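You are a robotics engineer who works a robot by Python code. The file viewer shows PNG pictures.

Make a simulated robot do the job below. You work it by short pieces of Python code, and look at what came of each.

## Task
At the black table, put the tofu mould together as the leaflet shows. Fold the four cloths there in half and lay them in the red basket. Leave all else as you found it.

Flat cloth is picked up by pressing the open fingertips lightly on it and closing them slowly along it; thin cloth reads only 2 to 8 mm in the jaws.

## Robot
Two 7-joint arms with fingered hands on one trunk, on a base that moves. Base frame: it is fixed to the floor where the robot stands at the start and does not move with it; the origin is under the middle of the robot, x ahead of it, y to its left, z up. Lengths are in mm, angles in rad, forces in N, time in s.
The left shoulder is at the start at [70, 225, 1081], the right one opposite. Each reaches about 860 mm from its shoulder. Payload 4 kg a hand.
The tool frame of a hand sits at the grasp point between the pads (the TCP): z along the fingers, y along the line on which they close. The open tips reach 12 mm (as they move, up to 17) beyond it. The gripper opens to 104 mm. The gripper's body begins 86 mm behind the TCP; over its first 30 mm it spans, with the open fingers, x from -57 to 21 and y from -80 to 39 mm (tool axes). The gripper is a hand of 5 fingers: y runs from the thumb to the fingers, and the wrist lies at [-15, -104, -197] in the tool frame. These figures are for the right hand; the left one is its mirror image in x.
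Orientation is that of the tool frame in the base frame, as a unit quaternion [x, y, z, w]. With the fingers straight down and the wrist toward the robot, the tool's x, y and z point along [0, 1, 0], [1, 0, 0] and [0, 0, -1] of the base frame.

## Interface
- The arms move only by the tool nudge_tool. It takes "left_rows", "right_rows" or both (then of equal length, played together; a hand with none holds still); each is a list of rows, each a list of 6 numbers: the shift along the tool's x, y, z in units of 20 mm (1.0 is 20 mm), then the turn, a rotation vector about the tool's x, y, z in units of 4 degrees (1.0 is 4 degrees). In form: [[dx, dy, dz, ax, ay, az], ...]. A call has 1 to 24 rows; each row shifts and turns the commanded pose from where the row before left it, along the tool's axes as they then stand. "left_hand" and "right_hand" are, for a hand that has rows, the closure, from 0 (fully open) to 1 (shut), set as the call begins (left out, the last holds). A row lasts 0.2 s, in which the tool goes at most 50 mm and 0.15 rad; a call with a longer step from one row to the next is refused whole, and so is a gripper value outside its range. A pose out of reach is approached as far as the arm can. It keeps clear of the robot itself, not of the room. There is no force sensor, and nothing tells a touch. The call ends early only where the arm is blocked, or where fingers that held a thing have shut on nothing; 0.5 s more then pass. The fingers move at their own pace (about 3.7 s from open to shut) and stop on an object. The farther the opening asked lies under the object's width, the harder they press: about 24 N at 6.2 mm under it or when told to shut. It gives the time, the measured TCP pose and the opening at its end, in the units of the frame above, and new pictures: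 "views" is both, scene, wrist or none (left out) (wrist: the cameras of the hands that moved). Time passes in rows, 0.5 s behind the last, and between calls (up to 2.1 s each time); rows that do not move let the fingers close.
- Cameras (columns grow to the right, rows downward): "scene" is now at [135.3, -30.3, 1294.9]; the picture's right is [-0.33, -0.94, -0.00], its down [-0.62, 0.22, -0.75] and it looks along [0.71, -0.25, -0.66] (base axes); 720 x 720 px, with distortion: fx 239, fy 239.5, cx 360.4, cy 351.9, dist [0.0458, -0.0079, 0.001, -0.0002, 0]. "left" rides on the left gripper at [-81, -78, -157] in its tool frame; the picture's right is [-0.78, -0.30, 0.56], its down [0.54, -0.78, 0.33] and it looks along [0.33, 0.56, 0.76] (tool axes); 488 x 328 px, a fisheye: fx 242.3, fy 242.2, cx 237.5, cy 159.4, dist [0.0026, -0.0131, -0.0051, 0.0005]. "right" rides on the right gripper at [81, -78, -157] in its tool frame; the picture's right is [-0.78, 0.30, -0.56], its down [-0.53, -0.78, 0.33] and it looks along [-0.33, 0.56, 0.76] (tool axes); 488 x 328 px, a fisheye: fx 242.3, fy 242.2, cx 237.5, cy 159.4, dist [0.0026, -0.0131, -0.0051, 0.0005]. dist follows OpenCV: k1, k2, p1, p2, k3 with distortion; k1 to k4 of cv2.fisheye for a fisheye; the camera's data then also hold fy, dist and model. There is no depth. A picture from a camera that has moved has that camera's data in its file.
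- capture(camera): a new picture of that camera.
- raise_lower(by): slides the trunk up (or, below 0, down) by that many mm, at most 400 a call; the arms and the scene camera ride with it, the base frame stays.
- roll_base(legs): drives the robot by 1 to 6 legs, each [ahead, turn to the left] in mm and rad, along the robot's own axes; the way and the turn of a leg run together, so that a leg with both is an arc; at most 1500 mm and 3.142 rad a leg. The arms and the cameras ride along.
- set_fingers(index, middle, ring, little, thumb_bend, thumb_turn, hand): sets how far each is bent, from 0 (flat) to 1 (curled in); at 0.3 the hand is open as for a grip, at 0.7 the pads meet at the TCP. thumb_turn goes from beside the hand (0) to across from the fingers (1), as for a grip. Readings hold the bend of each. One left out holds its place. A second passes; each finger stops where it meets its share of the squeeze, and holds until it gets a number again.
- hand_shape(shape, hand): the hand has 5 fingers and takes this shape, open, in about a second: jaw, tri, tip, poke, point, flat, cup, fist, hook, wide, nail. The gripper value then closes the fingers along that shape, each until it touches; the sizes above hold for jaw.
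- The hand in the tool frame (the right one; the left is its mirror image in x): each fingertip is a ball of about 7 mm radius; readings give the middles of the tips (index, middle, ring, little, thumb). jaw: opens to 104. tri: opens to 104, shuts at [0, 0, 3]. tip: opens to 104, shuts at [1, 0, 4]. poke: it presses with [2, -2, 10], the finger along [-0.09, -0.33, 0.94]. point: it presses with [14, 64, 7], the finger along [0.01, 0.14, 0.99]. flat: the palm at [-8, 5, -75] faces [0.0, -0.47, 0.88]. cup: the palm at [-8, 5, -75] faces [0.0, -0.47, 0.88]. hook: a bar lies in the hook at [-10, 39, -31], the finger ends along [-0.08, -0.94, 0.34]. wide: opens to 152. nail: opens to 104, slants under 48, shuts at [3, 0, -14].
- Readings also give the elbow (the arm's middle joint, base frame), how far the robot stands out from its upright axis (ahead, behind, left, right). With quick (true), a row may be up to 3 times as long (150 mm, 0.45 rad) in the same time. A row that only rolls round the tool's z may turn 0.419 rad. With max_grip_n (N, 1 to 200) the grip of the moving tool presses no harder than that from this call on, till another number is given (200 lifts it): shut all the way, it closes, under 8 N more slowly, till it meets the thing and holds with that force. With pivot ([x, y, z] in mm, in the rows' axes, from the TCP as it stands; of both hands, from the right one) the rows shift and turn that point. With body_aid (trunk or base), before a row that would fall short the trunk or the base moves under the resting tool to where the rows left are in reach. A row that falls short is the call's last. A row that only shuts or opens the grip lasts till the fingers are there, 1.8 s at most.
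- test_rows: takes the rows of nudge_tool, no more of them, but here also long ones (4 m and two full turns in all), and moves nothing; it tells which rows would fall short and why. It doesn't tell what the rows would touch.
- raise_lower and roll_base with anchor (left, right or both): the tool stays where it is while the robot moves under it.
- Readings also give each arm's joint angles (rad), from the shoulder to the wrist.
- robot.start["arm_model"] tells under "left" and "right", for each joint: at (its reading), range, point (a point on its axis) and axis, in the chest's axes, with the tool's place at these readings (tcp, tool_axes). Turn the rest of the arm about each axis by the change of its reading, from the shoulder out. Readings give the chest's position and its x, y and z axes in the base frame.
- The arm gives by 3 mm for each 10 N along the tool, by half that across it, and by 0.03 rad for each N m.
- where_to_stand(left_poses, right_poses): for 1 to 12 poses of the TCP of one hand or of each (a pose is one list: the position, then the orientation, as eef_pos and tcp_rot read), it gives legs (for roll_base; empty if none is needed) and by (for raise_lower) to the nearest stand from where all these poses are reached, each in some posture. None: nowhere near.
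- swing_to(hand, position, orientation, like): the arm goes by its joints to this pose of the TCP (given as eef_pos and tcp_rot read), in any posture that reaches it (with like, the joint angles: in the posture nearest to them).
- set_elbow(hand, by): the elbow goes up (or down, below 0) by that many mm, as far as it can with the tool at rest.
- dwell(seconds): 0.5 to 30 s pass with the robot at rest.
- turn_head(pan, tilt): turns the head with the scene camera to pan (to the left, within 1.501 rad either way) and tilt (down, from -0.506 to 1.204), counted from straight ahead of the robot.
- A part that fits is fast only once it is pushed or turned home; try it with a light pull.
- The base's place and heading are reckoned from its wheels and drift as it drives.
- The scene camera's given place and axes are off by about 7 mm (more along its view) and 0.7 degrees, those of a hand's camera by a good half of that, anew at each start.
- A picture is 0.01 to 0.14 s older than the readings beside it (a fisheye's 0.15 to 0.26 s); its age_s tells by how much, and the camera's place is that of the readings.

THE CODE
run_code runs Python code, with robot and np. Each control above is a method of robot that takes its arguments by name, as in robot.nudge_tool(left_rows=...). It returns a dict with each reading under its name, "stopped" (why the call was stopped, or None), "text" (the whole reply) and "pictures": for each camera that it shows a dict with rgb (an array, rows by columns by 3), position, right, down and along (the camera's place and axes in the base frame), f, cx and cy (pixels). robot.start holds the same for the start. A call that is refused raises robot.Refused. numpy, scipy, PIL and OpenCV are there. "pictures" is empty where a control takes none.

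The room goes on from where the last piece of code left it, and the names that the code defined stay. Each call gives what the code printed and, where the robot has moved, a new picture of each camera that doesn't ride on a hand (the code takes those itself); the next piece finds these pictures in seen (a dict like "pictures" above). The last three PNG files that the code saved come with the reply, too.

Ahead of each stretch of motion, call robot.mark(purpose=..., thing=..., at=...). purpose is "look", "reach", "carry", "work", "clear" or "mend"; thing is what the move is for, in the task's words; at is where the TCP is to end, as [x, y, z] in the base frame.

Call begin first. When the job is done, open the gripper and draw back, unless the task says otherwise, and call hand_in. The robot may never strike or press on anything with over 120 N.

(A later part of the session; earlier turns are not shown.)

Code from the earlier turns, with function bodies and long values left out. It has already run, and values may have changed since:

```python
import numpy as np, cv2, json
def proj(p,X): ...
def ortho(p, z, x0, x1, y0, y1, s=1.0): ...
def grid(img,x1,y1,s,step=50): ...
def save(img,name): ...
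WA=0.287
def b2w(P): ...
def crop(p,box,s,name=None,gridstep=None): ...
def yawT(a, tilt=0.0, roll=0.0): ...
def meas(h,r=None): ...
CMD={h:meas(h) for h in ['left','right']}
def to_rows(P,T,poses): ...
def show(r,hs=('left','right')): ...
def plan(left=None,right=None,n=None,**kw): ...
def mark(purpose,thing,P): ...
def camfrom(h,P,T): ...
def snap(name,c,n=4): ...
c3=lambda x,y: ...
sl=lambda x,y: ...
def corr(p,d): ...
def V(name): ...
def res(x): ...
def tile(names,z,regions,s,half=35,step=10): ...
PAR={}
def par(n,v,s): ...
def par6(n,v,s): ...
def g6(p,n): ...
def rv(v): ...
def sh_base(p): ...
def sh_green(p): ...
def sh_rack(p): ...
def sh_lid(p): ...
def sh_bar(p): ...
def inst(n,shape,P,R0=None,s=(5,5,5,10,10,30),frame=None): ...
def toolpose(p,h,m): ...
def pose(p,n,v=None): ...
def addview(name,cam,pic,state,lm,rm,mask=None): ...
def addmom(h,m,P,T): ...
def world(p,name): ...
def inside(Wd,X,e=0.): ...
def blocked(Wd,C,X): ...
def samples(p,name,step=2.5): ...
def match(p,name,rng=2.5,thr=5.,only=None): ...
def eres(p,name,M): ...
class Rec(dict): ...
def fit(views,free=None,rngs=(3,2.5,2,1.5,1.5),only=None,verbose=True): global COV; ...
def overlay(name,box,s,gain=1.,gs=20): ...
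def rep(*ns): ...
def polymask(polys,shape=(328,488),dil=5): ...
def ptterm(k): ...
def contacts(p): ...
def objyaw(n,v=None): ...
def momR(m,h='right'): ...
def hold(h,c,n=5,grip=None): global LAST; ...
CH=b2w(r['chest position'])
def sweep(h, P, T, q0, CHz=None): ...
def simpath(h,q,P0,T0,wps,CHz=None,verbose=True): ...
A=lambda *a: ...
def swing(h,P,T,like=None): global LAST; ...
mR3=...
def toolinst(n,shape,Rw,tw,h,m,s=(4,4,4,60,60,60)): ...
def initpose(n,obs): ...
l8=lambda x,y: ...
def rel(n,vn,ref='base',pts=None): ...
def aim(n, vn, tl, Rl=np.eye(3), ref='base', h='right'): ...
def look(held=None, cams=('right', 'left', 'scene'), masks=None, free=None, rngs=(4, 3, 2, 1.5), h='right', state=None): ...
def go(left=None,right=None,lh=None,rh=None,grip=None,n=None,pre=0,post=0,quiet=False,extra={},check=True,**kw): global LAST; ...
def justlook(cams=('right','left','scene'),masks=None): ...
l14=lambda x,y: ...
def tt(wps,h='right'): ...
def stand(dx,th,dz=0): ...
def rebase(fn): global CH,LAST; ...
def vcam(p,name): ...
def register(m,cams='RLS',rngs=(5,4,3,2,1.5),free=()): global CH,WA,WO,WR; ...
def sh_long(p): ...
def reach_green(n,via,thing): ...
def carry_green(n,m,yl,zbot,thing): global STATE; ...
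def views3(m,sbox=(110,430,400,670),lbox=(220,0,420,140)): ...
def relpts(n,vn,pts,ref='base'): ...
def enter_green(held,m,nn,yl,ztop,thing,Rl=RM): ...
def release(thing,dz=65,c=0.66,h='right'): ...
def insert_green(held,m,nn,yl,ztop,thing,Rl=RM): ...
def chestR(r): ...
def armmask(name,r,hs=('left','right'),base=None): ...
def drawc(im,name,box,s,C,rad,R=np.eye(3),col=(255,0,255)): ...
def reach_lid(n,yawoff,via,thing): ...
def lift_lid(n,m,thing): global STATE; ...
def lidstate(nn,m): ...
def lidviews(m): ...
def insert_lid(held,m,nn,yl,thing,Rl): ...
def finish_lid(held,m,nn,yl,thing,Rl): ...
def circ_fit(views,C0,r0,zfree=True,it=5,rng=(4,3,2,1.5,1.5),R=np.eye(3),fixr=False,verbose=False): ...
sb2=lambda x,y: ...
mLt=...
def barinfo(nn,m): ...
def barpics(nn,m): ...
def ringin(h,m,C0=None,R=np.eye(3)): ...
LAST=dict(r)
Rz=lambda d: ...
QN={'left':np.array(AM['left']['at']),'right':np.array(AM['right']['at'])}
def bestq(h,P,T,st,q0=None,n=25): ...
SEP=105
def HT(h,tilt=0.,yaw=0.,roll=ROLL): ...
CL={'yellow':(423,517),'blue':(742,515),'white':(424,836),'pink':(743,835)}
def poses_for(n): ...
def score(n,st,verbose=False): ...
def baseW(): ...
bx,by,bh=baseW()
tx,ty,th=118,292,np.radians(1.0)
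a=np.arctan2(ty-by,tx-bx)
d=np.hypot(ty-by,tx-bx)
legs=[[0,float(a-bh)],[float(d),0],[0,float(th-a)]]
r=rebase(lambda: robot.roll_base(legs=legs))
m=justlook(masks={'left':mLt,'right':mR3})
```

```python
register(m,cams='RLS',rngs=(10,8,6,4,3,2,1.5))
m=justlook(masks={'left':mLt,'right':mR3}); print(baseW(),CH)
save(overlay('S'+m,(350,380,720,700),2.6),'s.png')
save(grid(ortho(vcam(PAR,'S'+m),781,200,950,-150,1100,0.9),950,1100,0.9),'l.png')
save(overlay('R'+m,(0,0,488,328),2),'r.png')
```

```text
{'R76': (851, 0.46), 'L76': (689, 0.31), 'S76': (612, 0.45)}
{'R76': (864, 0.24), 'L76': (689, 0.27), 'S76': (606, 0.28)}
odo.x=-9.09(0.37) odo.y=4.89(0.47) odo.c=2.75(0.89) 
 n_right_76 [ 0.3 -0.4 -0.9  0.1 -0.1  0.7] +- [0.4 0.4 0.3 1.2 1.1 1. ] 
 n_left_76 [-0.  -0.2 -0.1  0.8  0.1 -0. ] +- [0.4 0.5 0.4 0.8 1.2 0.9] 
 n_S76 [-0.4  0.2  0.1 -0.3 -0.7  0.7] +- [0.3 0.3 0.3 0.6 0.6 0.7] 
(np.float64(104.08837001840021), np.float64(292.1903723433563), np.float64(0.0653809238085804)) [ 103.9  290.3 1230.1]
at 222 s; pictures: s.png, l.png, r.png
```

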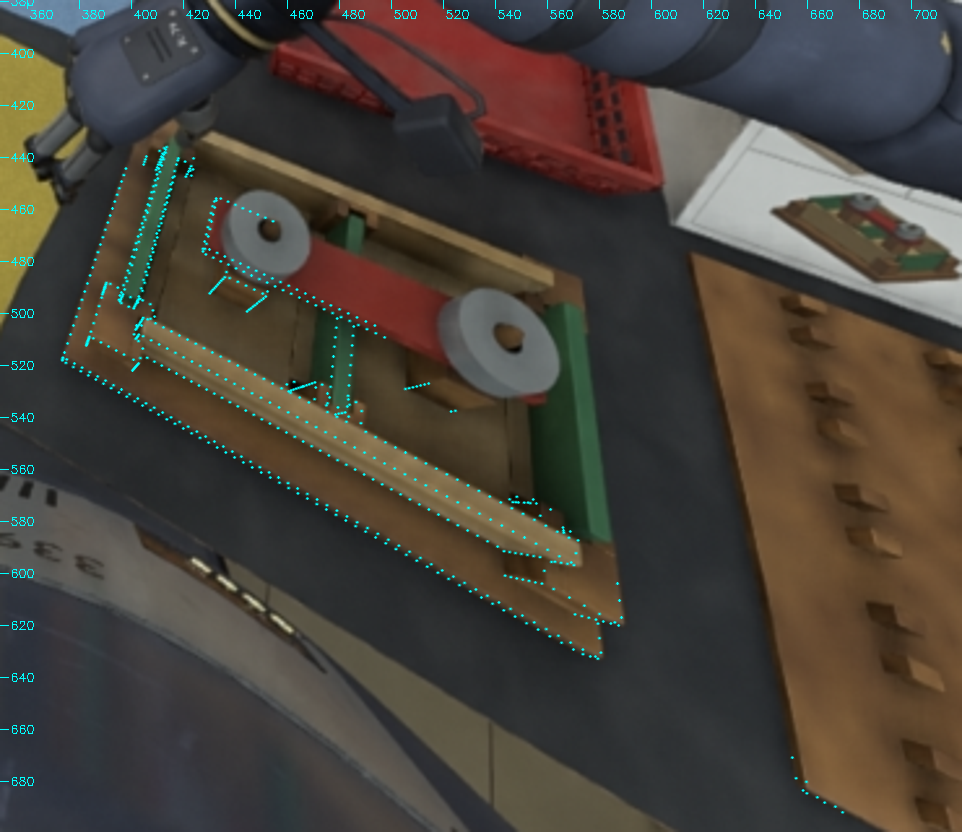

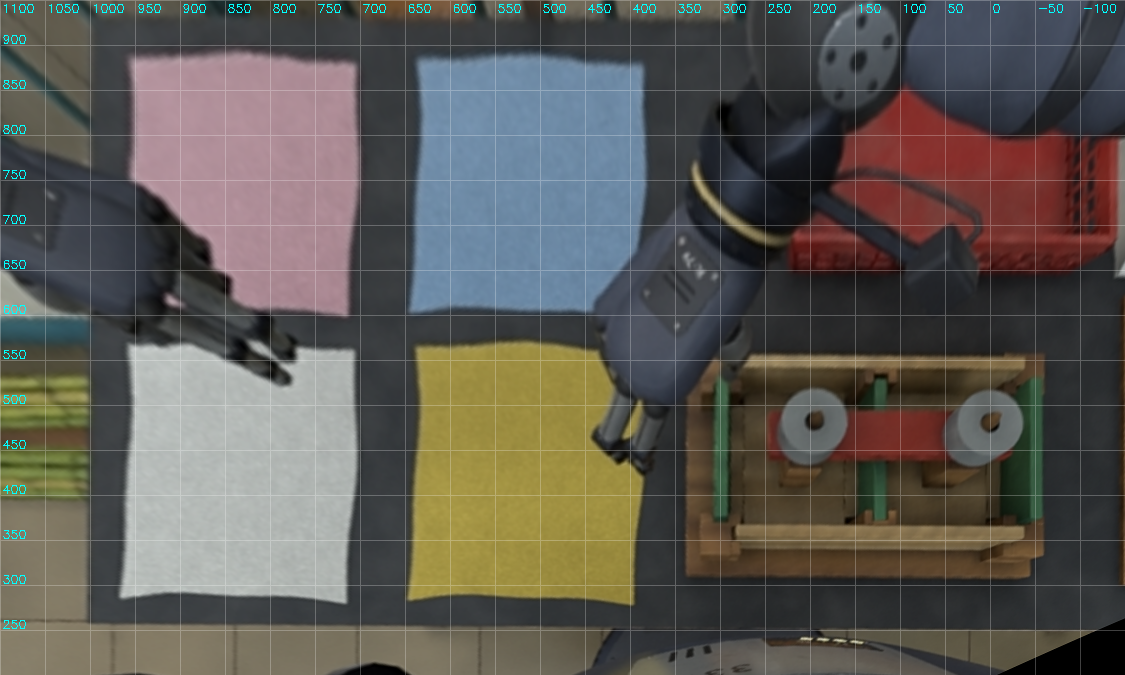

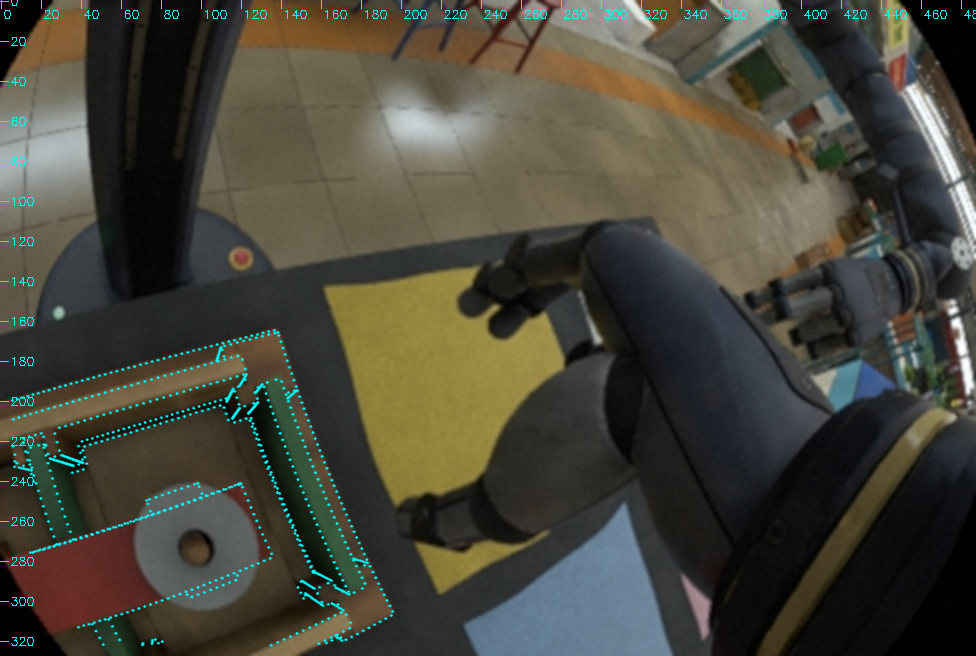

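```python
def stand():
    b=baseW(); return (CH[0],CH[1],np.degrees(b[2]),CH[2])
for n in ('blue','basket','yellow'): score(n,stand(),True)
def edges(pic,n,z=781,s=2):
    x,y=CL[n]; im=ortho(pic,z,x-165,x+165,y-150,y+150,s).astype(float); g=im.sum(2); ref=np.median(g[int(165*s)-20:int(165*s)+20,int(150*s)-20:int(150*s)+20]); bg=np.percentile(g,5)
    mk=g>(ref+bg)/2; out=[]
    for dy in (-115,-100,-50,0,50,100,115):
        c=int((150-dy)*s); col=mk[:,c]; i=int(165*s); a=i; b=i
        while a>0 and col[a]: a-=1
        while b<len(col)-1 and col[b]: b+=1
        out.append((y+dy,round(x+165-(b-.5)/s,1),round(x+165-(a+.5)/s,1),round(x+165-(a+b)/2/s,1)))
    row=mk[int(165*s)]; i=int(150*s); a=b=i
    while a>0 and row[a]: a-=1
    while b<len(row)-1 and row[b]: b+=1
    print(n,out,'y',y+150-(b-.5)/s,y+150-(a+.5)/s)
for n in CL: edges(vcam(PAR,'S'+m),n)
edges(vcam(PAR,'S75'),'blue'); edges(vcam(PAR,'S75'),'yellow')
```

```text
blue left (742, 791) [0.95, 0.75, -1.29, 1.15, 1.11, -0.59, 0.45] e 0.000 mg 1.11 elbow [ 280.  436. -143.] wrist [ 557.  343. -247.]
blue right (742, 791) [1.01, -0.01, -1.43, 0.93, 0.45, -0.94, 1.34] e 0.000 mg 0.39 elbow [ 351. -201. -171.] wrist [ 537.   36. -247.]
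blue left (742, 930) [1.04, 0.96, -1.19, 1.53, 0.95, -0.7, 0.67] e 0.000 mg 0.98 elbow [250. 485. -98.] wrist [ 526.  345. -129.]
blue right (742, 930) [1.18, 0.12, -1.42, 1.35, 0.4, -1.22, 1.45] e 0.000 mg 0.52 elbow [ 376. -244. -124.] wrist [ 506.   38. -129.]
basket left (850, 920) [1.1, -0.24, -1.44, 0.68, -0.25, -0.71, 1.68] e 0.000 mg 0.16 elbow [ 352.  127. -141.] wrist [ 545. -106. -213.]
basket right (850, 920) [0.8, 0.92, -1.02, 1.28, 0.08, -0.21, 1.3] e 0.000 mg 1.23 elbow [ 230. -478. -140.] wrist [ 525. -413. -213.]
basket left (800, 850) [1.01, -0.2, -1.47, 0.78, -0.1, -0.77, 1.6] e 0.000 mg 0.20 elbow [ 342.  140. -167.] wrist [ 515. -104. -251.]
basket right (800, 850) [0.77, 0.97, -1.14, 1.34, 0.21, -0.25, 1.27] e 0.000 mg 1.18 elbow [ 215. -488. -138.] wrist [ 495. -411. -250.]
basket left (750, 805) [0.96, -0.16, -1.49, 0.88, 0.08, -0.85, 1.51] e 0.000 mg 0.24 elbow [ 336.  154. -183.] wrist [ 490. -102. -267.]
basket right (750, 805) [0.78, 1.03, -1.26, 1.4, 0.45, -0.32, 1.14] e 0.000 mg 1.11 elbow [ 206. -497. -129.] wrist [ 470. -410. -267.]
yellow left (423, 791) [0.47, 1.48, -1.43, 2.18, -0.07, -0.53, 1.67] e 0.000 mg 0.33 elbow [ 95. 552. -44.] wrist [ 239.  366. -247.]
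yellow right (423, 791) [0.7, 0.12, -1.71, 1.9, 0.01, -1.67, 1.87] e 0.000 mg 0.33 elbow [ 280. -246. -254.] wrist [ 219.   59. -247.]
yellow left (483, 930) [0.79, 1.6, -1.24, 2.34, 0.78, -0.69, 1.07] e 0.000 mg 0.18 elbow [ 81. 556.  -2.] wrist [ 299.  362. -108.]
yellow right (483, 930) [1.22, 0.1, -1.67, 2.05, 0.54, -1.75, 2.01] e 0.000 mg 0.26 elbow [ 379. -239. -115.] wrist [ 279.   55. -108.]
yellow [(402, 278.8, 436.2, 357.5), (417, 281.2, 436.2, 358.8), (467, 286.2, 565.2, 425.8), (517, 286.2, 571.2, 428.8), (567, 289.8, 567.2, 428.5), (617, 287.8, 565.2, 426.5), (632, 284.8, 565.8, 425.2)] y 389.75 640.25
blue [(400, 663.2, 878.8, 771.0), (415, 644.8, 879.2, 762.0), (465, 605.8, 885.2, 745.5), (515, 605.2, 889.8, 747.5), (565, 608.8, 887.8, 748.2), (615, 606.8, 886.2, 746.5), (630, 604.2, 886.2, 745.2)] y 382.75 637.75
white [(721, 280.2, 561.8, 421.0), (736, 282.8, 561.8, 422.2), (786, 287.8, 521.8, 404.8), (836, 288.2, 545.2, 416.8), (886, 291.2, 567.8, 429.5), (936, 289.2, 568.2, 428.8), (951, 287.8, 567.8, 427.8)] y 704.75 959.75
pink [(720, 599.2, 882.8, 741.0), (735, 601.2, 882.8, 742.0), (785, 606.2, 888.8, 747.5), (835, 612.8, 893.8, 753.2), (885, 690.8, 889.2, 790.0), (935, 738.2, 888.2, 813.2), (950, 743.2, 742.8, 743.0)] y 701.75 940.75
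blue [(400, 596.8, 877.2, 737.0), (415, 597.8, 877.8, 737.8), (465, 603.2, 882.8, 743.0), (515, 603.2, 888.2, 745.8), (565, 607.2, 884.8, 746.0), (615, 647.8, 884.2, 766.0), (630, 673.2, 884.2, 778.8)] y 383.75 638.75
yellow [(402, 277.2, 558.2, 417.8), (417, 279.8, 558.8, 419.2), (467, 284.8, 563.8, 424.2), (517, 284.8, 538.8, 411.8), (567, 288.2, 528.2, 408.2), (617, 285.8, 547.8, 416.8), (632, 284.2, 553.2, 418.8)] y 384.75 640.75
at 222 s; pictures: none, as the robot has not moved
```

```python
def tt2(wl,wr,full=False):
    hs,ps,rows,N=plan(left=wl,right=wr); k=int(np.ceil(N/24))
    t=robot.test_rows(**{h+'_rows':to_rows(*CMD[h],ps[h][::-1][::k][::-1]) for h in hs})['text']; print(N,t if full else t.split('\n')[0]); return 'every row is in reach' in t
pL=A(745.5,614,0); pR=A(738.8,409,0); YW=-1.8
print(CMD)
for roll in (0,3,5,7,10):
    TLc=HT('left',-0.8,YW,roll); TRc=HT('right',-0.8,YW,roll)
    wl=[(A(600,680,960),yawT(-45)),(pL+[0,0,850],TLc),(pL+[0,0,797],TLc,20)]
    wr=[(A(560,380,990),yawT(70)),(A(700,400,900),HT('right',0,15,roll)),(pR+[0,0,850],TRc),(pR+[0,0,797],TRc,20)]
    print(roll,end=' '); tt2(wl,wr)
```

```text
{'left': (array([452.7, 682.5, 999.9]), array([[ 1. , -0.2, -0. ],
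       [-0.2, -1. , -0. ],
       [-0. ,  0. , -1. ]])), 'right': (array([407.2, 338.5, 995.5]), array([[-0.7, -0.7,  0. ],
       [-0.7,  0.7, -0. ],
       [ 0. , -0. , -1. ]]))}
0 21 every row is in reach
3 21 every row is in reach
5 21 every row is in reach
7 21 every row is in reach
10 22 every row is in reach
at 222 s; pictures: scene
```

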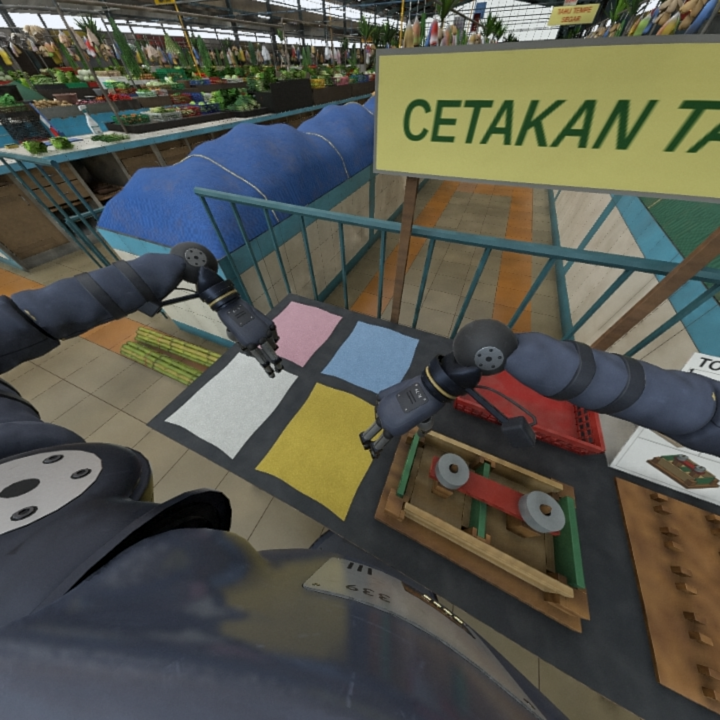

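```python
outs=[]
for v,mm,box in (('S'+m,m,(480,395,560,465)),('S65','65',(420,475,490,535)),('S71','71',(335,405,400,470))):
    P,T=toolpose(PAR,'right',mm); c=vcam(PAR,v); s=7 if v=='S'+m else 7.5
    im=crop(c,box,s); cr=A(-0.78,0.30,-0.56); cd=A(-0.53,-0.78,0.33); ca=A(-0.33,0.56,0.76); C0=A(81,-78,-157)
    pts=np.array([C0+cr*a*21+cd*b*21-ca*d for a in (-1,1) for b in (-1,1) for d in (0,24)])
    uv=proj(c,pts@T.T+P)
    for i in range(8):
        for j in range(i):
            if bin(i^j).count('1')==1: cv2.line(im,tuple(int(q) for q in (uv[i]+.5-box[:2])*s),tuple(int(q) for q in (uv[j]+.5-box[:2])*s),(0,255,255),1)
    outs.append(cv2.resize(im,(480,440)))
print(pts.max(0),pts[pts[:,0].argmax()])
save(np.hstack(outs),'s.png')
```

```text
[ 116.4  -55.3 -138.3] [ 116.4  -81.4 -170.4]
at 222 s; pictures: s.png
```

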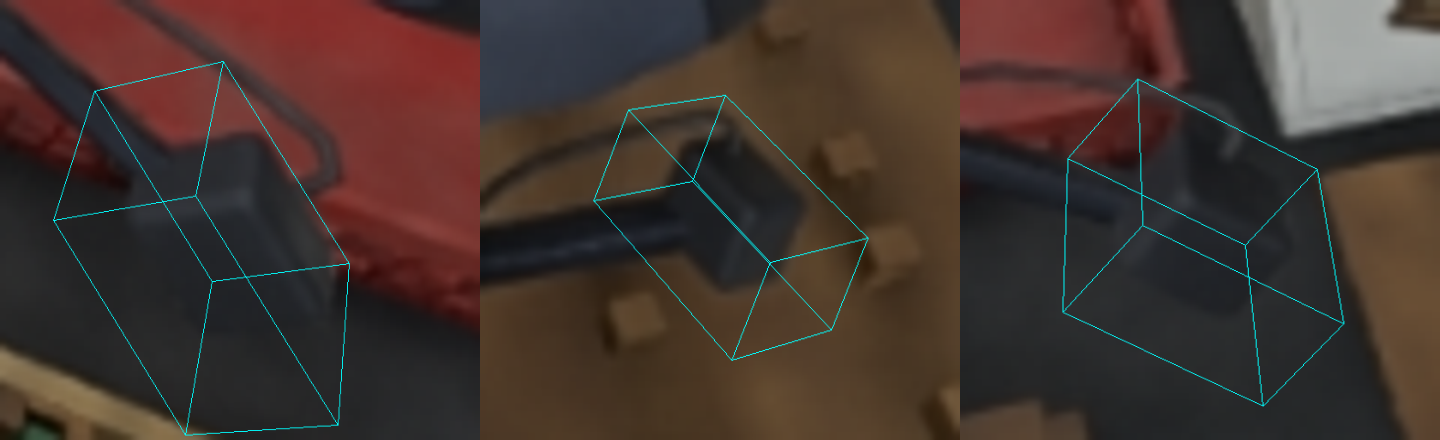

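```python
ROLL=5
TLc=HT('left',-0.8,YW,ROLL); TRc=HT('right',-0.8,YW,ROLL)
wl=[(A(600,680,960),yawT(-45)),(pL+[0,0,850],TLc),(pL+[0,0,805],TLc,25),(pL+[0,0,794],TLc,8)]
wr=[(A(560,380,990),yawT(70)),(A(700,400,900),HT('right',0,15,ROLL)),(pR+[0,0,850],TRc),(pR+[0,0,805],TRc,25),(pR+[0,0,794],TRc,8)]
mark("reach","blue cloth",pR+[0,0,792])
r=go(left=wl,right=wr,lh=0.42,rh=0.42,post=1)
print(r['left_fingertips'],r['right_fingertips'])
def pics(s=2):
    m=justlook(masks={'left':mLt,'right':mR3})
    save(crop(vcam(PAR,'L'+m),(0,0,488,328),s),'l.png'); save(crop(vcam(PAR,'R'+m),(0,0,488,328),s),'r.png'); return m
m=pics()
```

```text
t 227.2 stopped None
left P [745.7 614.2 794. ] err [ 0.2  0.2 -0. ] rot err(deg,W) [-0.01, -0.04, -0.1] open 60.6 q [0.92, 0.72, -1.22, 1.18, 0.95, -0.66, 0.48] elbow [ 355.  737. 1078.]
right P [739.1 408.8 793.5] err [ 0.3 -0.2 -0.5] rot err(deg,W) [0.13, -0.02, 0.08] open 60.9 q [1.07, -0.05, -1.53, 0.92, 0.47, -1.02, 1.4] elbow [ 474.  124. 1072.]
[[-9.3, 36.9, 4.1], [9.1, 36.9, 4.3], [25.0, -7.2, -56.8], [35.9, -8.5, -61.1], [0.1, -37.7, 3.3]] [[8.9, 36.7, 3.7], [-9.2, 36.7, 4.5], [-24.6, -7.3, -55.4], [-35.6, -8.3, -61.1], [-0.6, -38.4, 3.3]]
at 227 s; pictures: scene, l.png, r.png
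```

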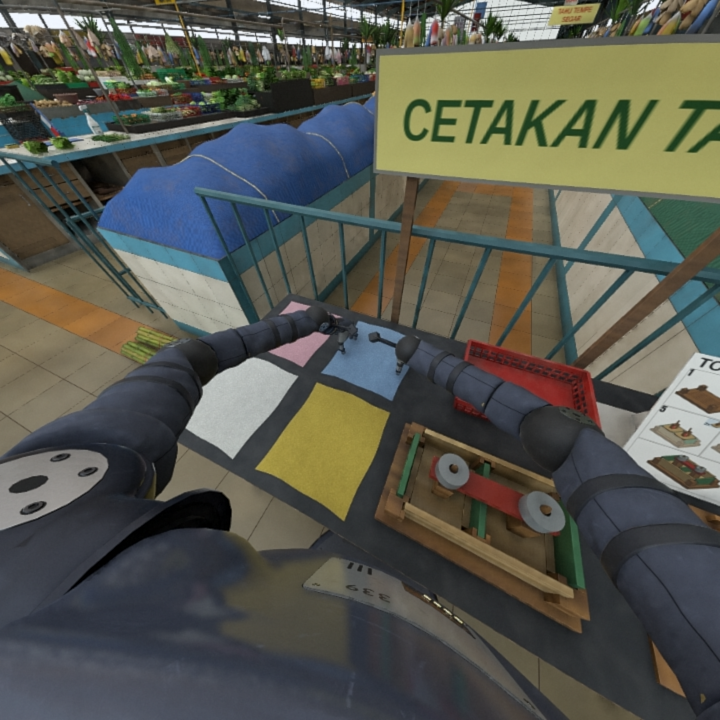

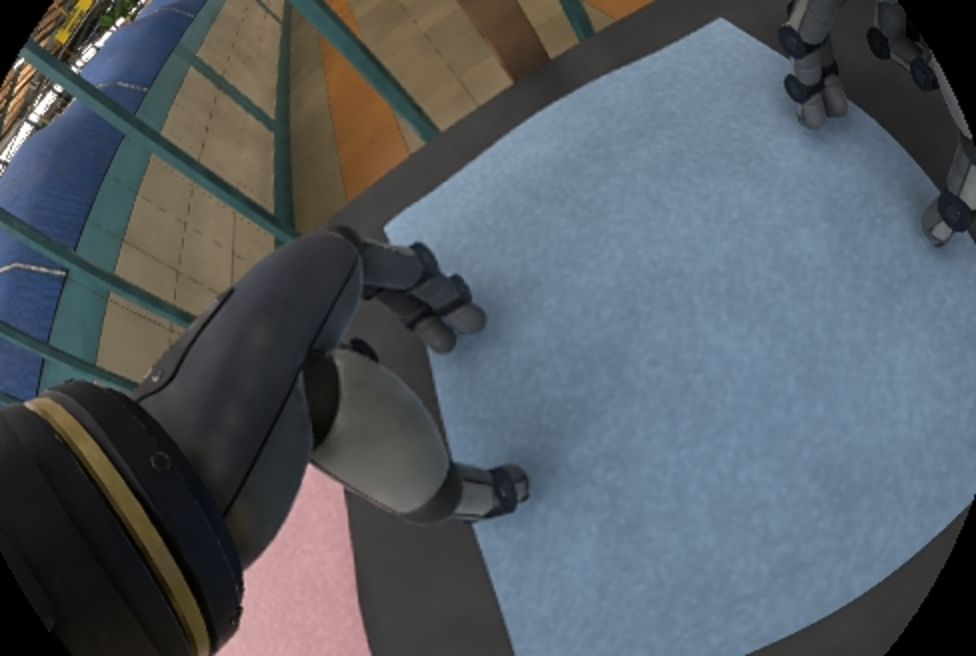

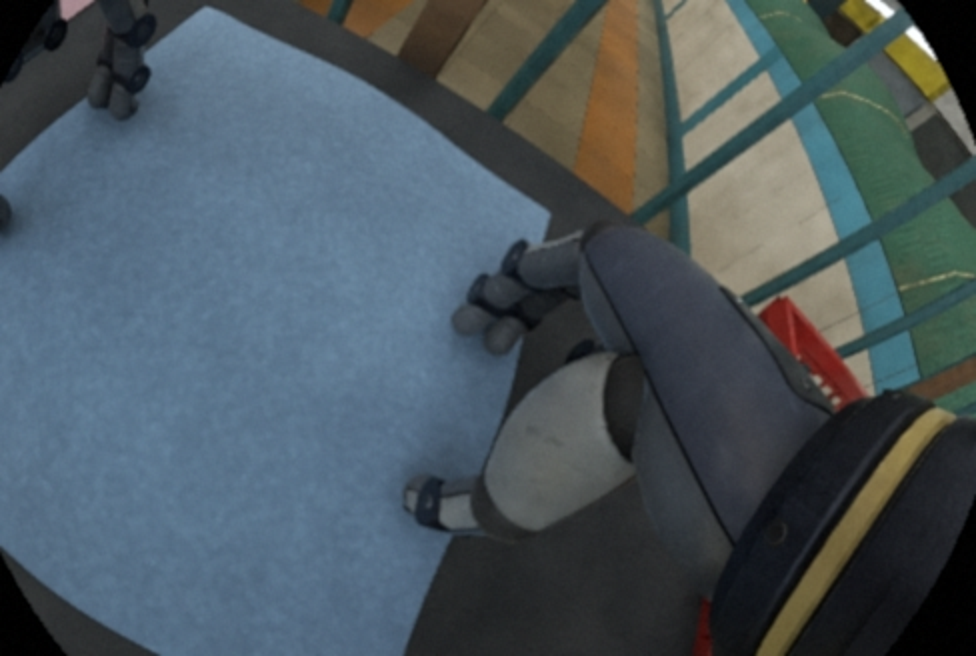

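```python
a=grid(ortho(vcam(PAR,'L'+m),781,570,920,350,680,1.5),920,680,1.5); b=grid(ortho(vcam(PAR,'R'+m),781,570,920,350,680,1.5),920,680,1.5); save(np.hstack([a,b]),'s.png')
for v in 'LR':
    edges(vcam(PAR,v+m),'blue')
def both(dP,v=40,**kw):
    return go(left=[(CMD['left'][0]+dP,CMD['left'][1],v)],right=[(CMD['right'][0]+dP,CMD['right'][1],v)],**kw)
r=both(A(0,0,-4),4); print(r['left_fingertips'],r['right_fingertips'])
```

```text
blue [(400, 710.2, 771.8, 741.0), (415, 696.2, 783.8, 740.0), (465, 606.8, 883.8, 745.2), (515, 607.2, 889.8, 748.5), (565, 611.8, 887.2, 749.5), (615, 717.8, 785.2, 751.5), (630, 723.2, 786.2, 754.8)] y 386.75 638.25
blue [(400, 711.2, 774.2, 742.8), (415, 633.8, 791.2, 712.5), (465, 613.2, 887.8, 750.5), (515, 607.2, 892.2, 749.8), (565, 653.8, 889.2, 771.5), (615, 716.8, 783.2, 750.0), (630, 721.2, 783.8, 752.5)] y 383.75 636.75
t 227.9 stopped None
left P [745.5 614.5 792.4] err [-0.   0.5  2.4] rot err(deg,W) [-0.03, -0.2, -0.1] open 60.3 q [0.92, 0.72, -1.21, 1.17, 0.95, -0.65, 0.48] elbow [ 356.  736. 1077.]
right P [738.8 408.5 791.9] err [ 0.  -0.5  1.9] rot err(deg,W) [0.1, -0.18, 0.07] open 60.9 q [1.06, -0.05, -1.53, 0.91, 0.47, -1.02, 1.4] elbow [ 473.  125. 1071.]
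[[-9.3, 36.9, 4.1], [9.1, 36.9, 4.3], [25.0, -7.2, -56.8], [35.9, -8.5, -61.1], [0.1, -37.7, 3.3]] [[8.9, 36.7, 3.7], [-9.2, 36.7, 4.5], [-24.6, -7.3, -55.4], [-35.6, -8.3, -61.1], [-0.2, -38.2, 3.5]]
at 228 s; pictures: scene, s.png
```

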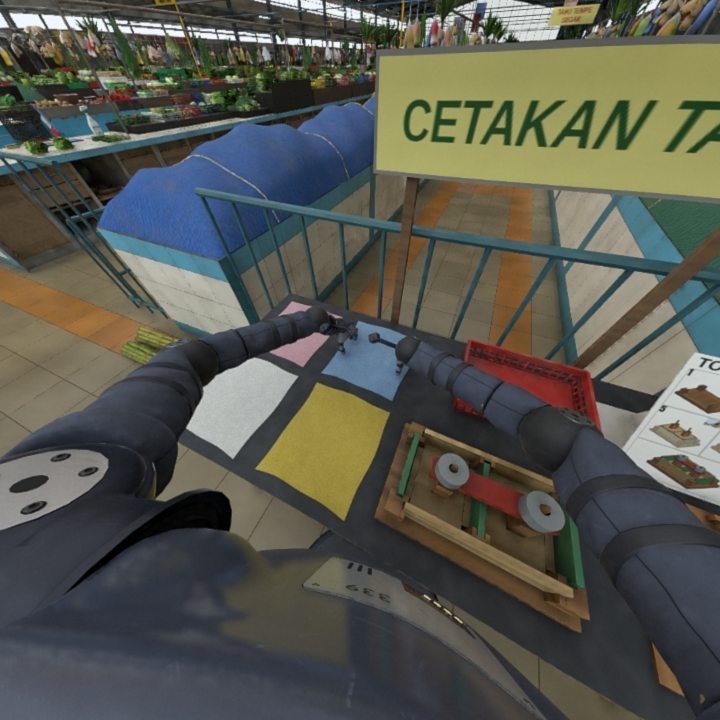

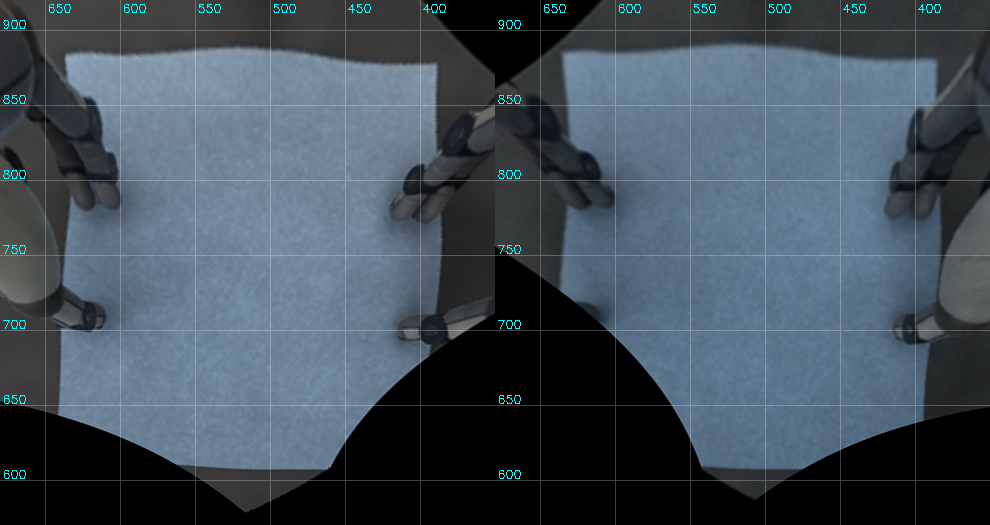

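```python
mark("work","blue cloth",CMD['right'][0])
def hold2(c,n,grip=None):
    global LAST
    a=dict(left_rows=[[0]*6]*n,right_rows=[[0]*6]*n,left_hand=c,right_hand=c)
    if grip: a['max_grip_n']=grip
    r=robot.nudge_tool(**a); LAST=dict(r); show(r); print(r['left_fingertips'],r['right_fingertips']); return r
r=hold2(1.0,12)
m=pics()
```

```text
t 233.4 stopped None
left P [745.7 613.9 792.6] err [ 0.2 -0.1  2.6] rot err(deg,W) [-0.13, -0.27, -0.09] open 0.0 q [0.92, 0.72, -1.21, 1.18, 0.94, -0.65, 0.48] elbow [ 355.  736. 1077.]
right P [738.6 408.5 790.8] err [-0.2 -0.5  0.8] rot err(deg,W) [0.22, 0.05, 0.08] open 3.2 q [1.06, -0.05, -1.53, 0.91, 0.47, -1.02, 1.4] elbow [ 473.  125. 1071.]
[[-9.0, -1.2, 3.1], [7.6, 9.4, 5.1], [24.9, -4.4, -64.7], [37.0, -4.4, -71.4], [1.1, -2.2, 3.6]] [[7.8, -5.1, 0.6], [-10.6, 15.5, 1.6], [-25.0, -4.8, -65.9], [-36.7, -6.3, -69.7], [-2.7, 4.4, -2.6]]
at 233 s; pictures: scene, l.png, r.png
```

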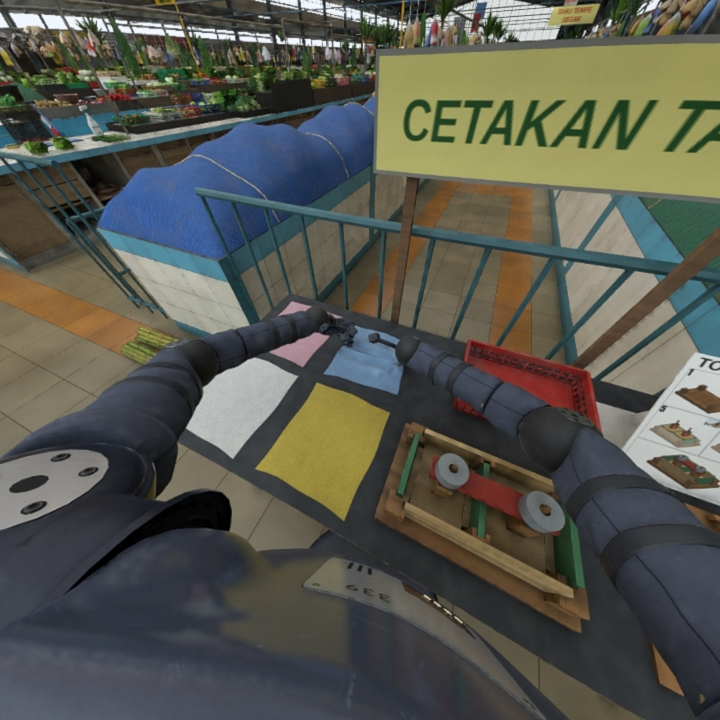

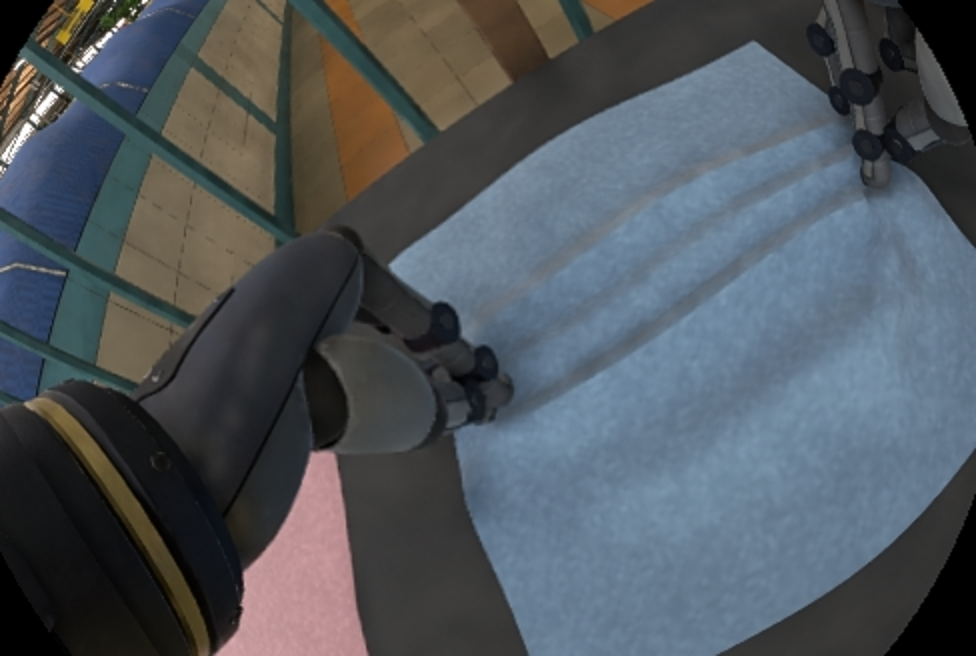

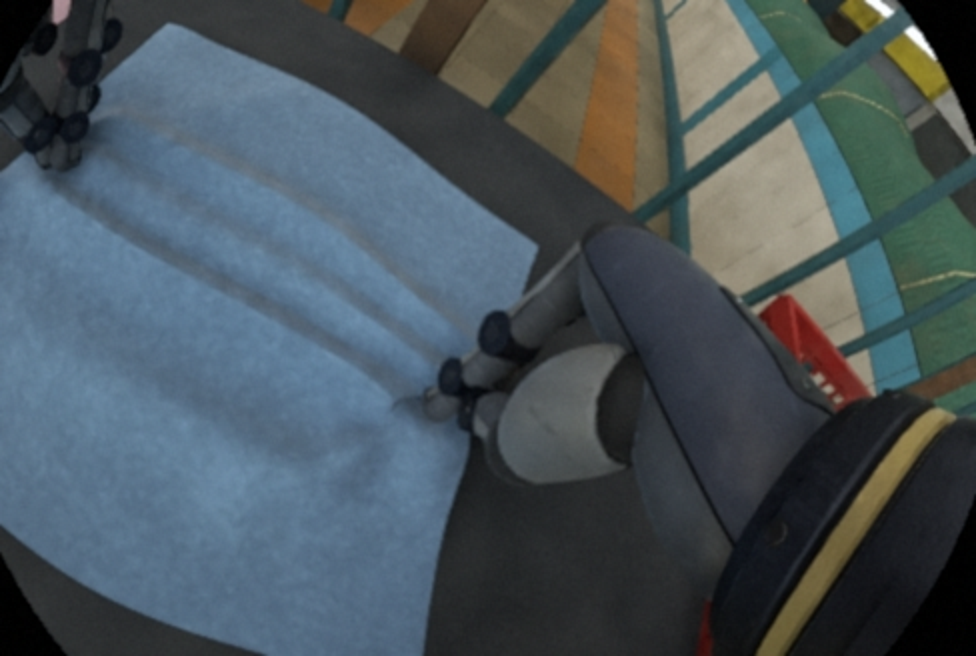

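```python
a=grid(ortho(vcam(PAR,'L'+m),781,570,920,350,680,1.5),920,680,1.5); b=grid(ortho(vcam(PAR,'R'+m),781,570,920,350,680,1.5),920,680,1.5); save(np.hstack([a,b]),'s.png')
g=lambda im: np.clip(255*(im/255.)**0.7,0,255).astype(np.uint8)
save(g(np.hstack([crop(vcam(PAR,'L'+m),(190,140,300,250),5),crop(vcam(PAR,'R'+m),(0,20,110,130),5)])),'l.png')
save(g(np.hstack([crop(vcam(PAR,'R'+m),(170,140,280,250),5),crop(vcam(PAR,'L'+m),(378,20,488,130),5)])),'r.png')
```

```text
at 233 s; pictures: s.png, l.png, r.png
```

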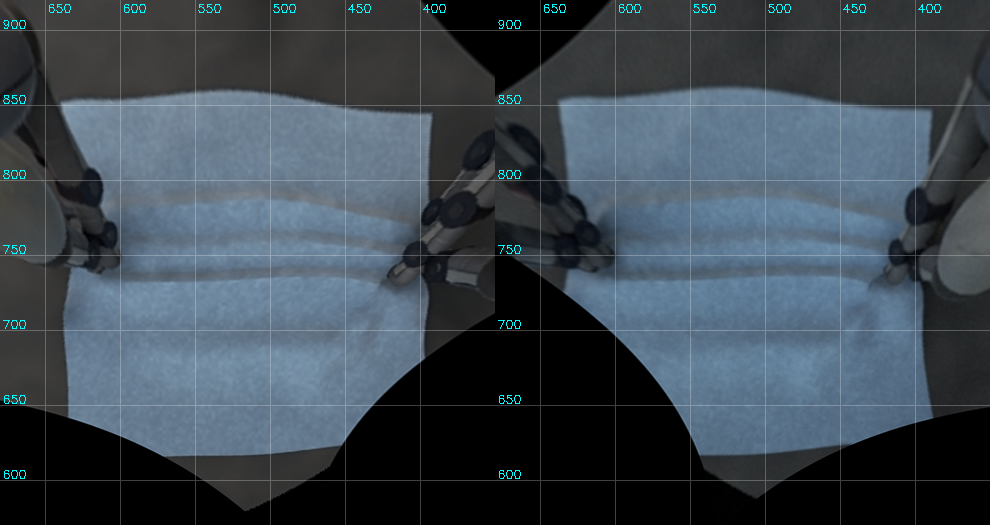

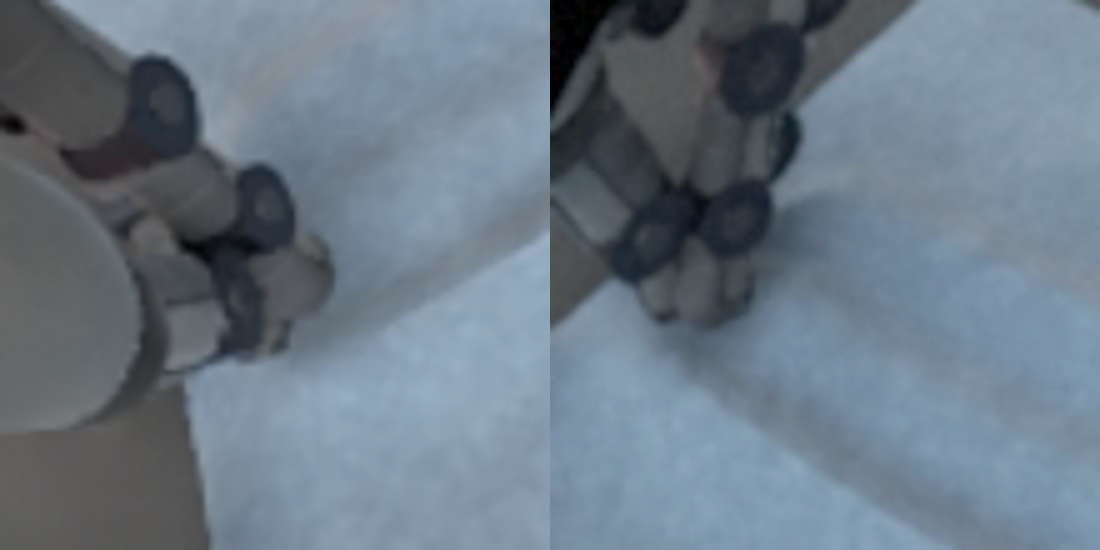

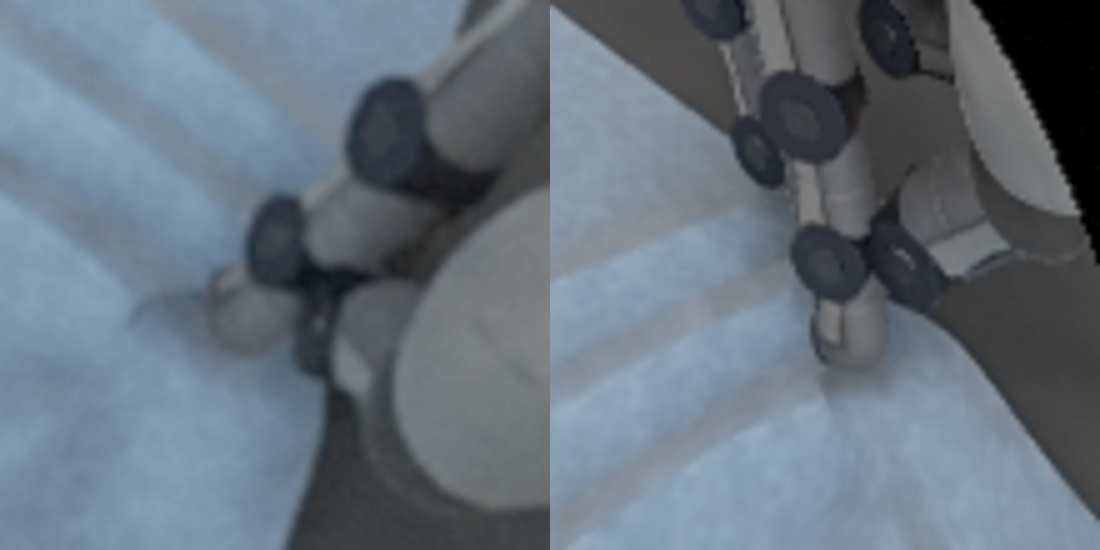

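```python
r=both(A(0,0,50),12,post=1); print(r['left_fingertips'],r['right_fingertips'])
m=pics()
```

```text
t 235.5 stopped None
left P [745.1 613.5 840.8] err [-0.4 -0.5  0.8] rot err(deg,W) [-0.08, 0.05, -0.11] open 0.0 q [0.96, 0.78, -1.18, 1.3, 0.95, -0.76, 0.51] elbow [ 352.  751. 1095.]
right P [739.1 408.3 839.9] err [ 0.3 -0.7 -0.1] rot err(deg,W) [0.22, 0.05, 0.08] open 3.2 q [1.13, 0.0, -1.51, 1.05, 0.52, -1.13, 1.4] elbow [ 487.  110. 1092.]
[[-9.0, -1.2, 3.1], [7.6, 9.4, 5.1], [24.9, -4.4, -64.7], [37.0, -4.4, -71.4], [1.2, -0.6, 3.7]] [[7.8, -5.1, 0.6], [-10.6, 15.5, 1.6], [-25.0, -4.8, -65.9], [-36.7, -6.3, -69.7], [-2.7, 4.4, -2.6]]
at 236 s; pictures: scene, l.png, r.png
```

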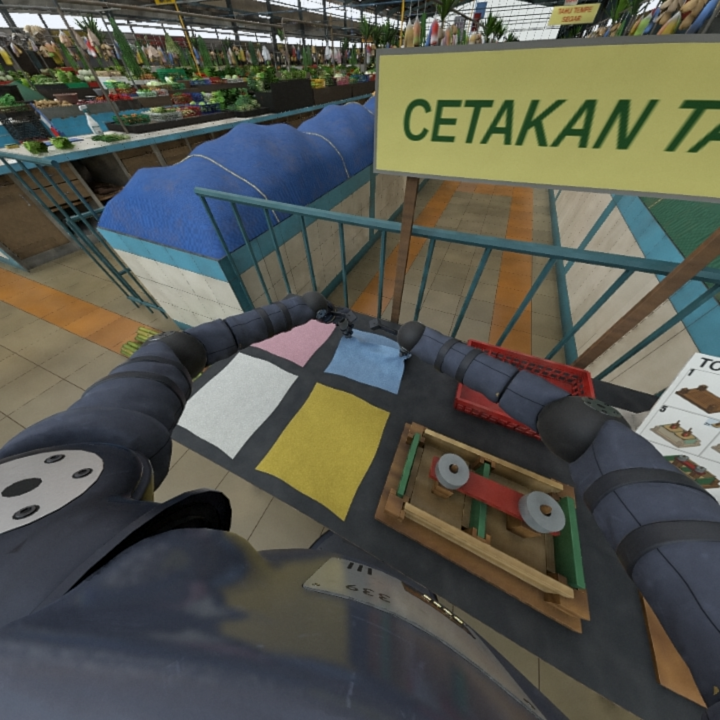

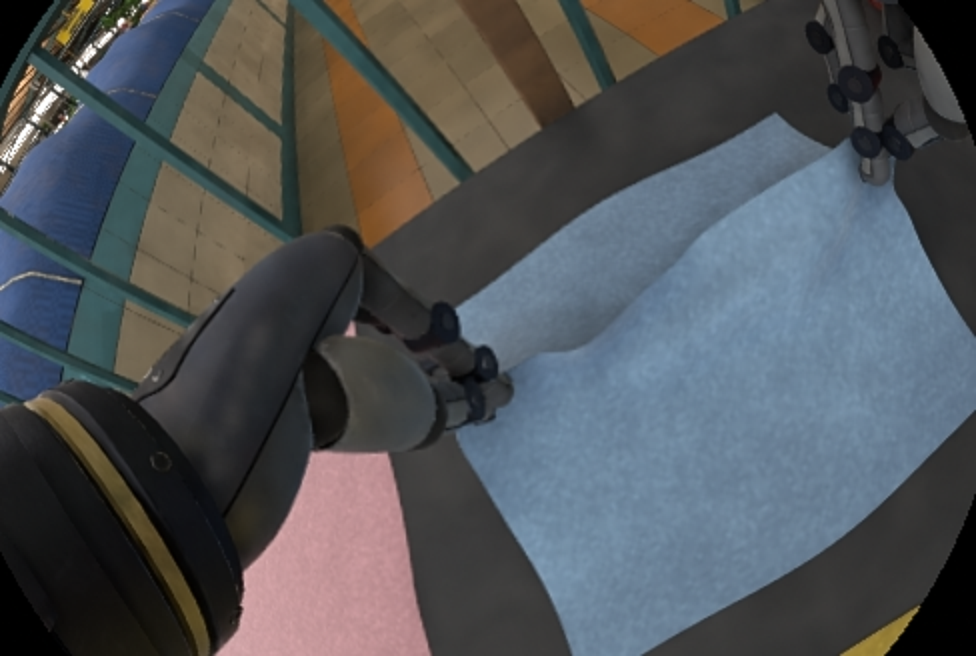

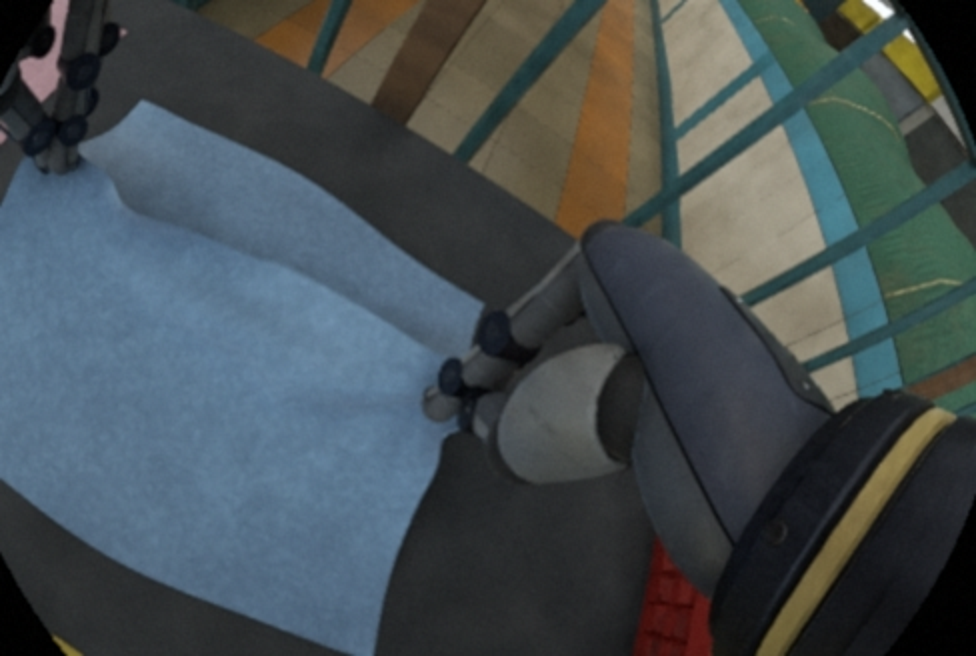

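```python
mark("work","blue cloth",CMD['right'][0]+[0,0,130])
r=both(A(0,0,130),25,post=2)
m=pics()
save(crop(vcam(PAR,'S'+m),(270,250,470,420),5),'s.png')
```

```text
t 238.0 stopped None
left P [744.9 613.5 970.7] err [-0.6 -0.5  0.7] rot err(deg,W) [-0.08, 0.05, -0.11] open 0.0 q [1.15, 0.86, -1.12, 1.47, 1.06, -1.03, 0.52] elbow [ 354.  772. 1144.]
right P [738.3 408.3 969.8] err [-0.5 -0.7 -0.2] rot err(deg,W) [0.22, 0.05, -0.01] open 3.2 q [1.31, 0.05, -1.39, 1.25, 0.66, -1.37, 1.33] elbow [ 509.   93. 1148.]
at 239 s; pictures: scene, l.png, r.png, s.png
```

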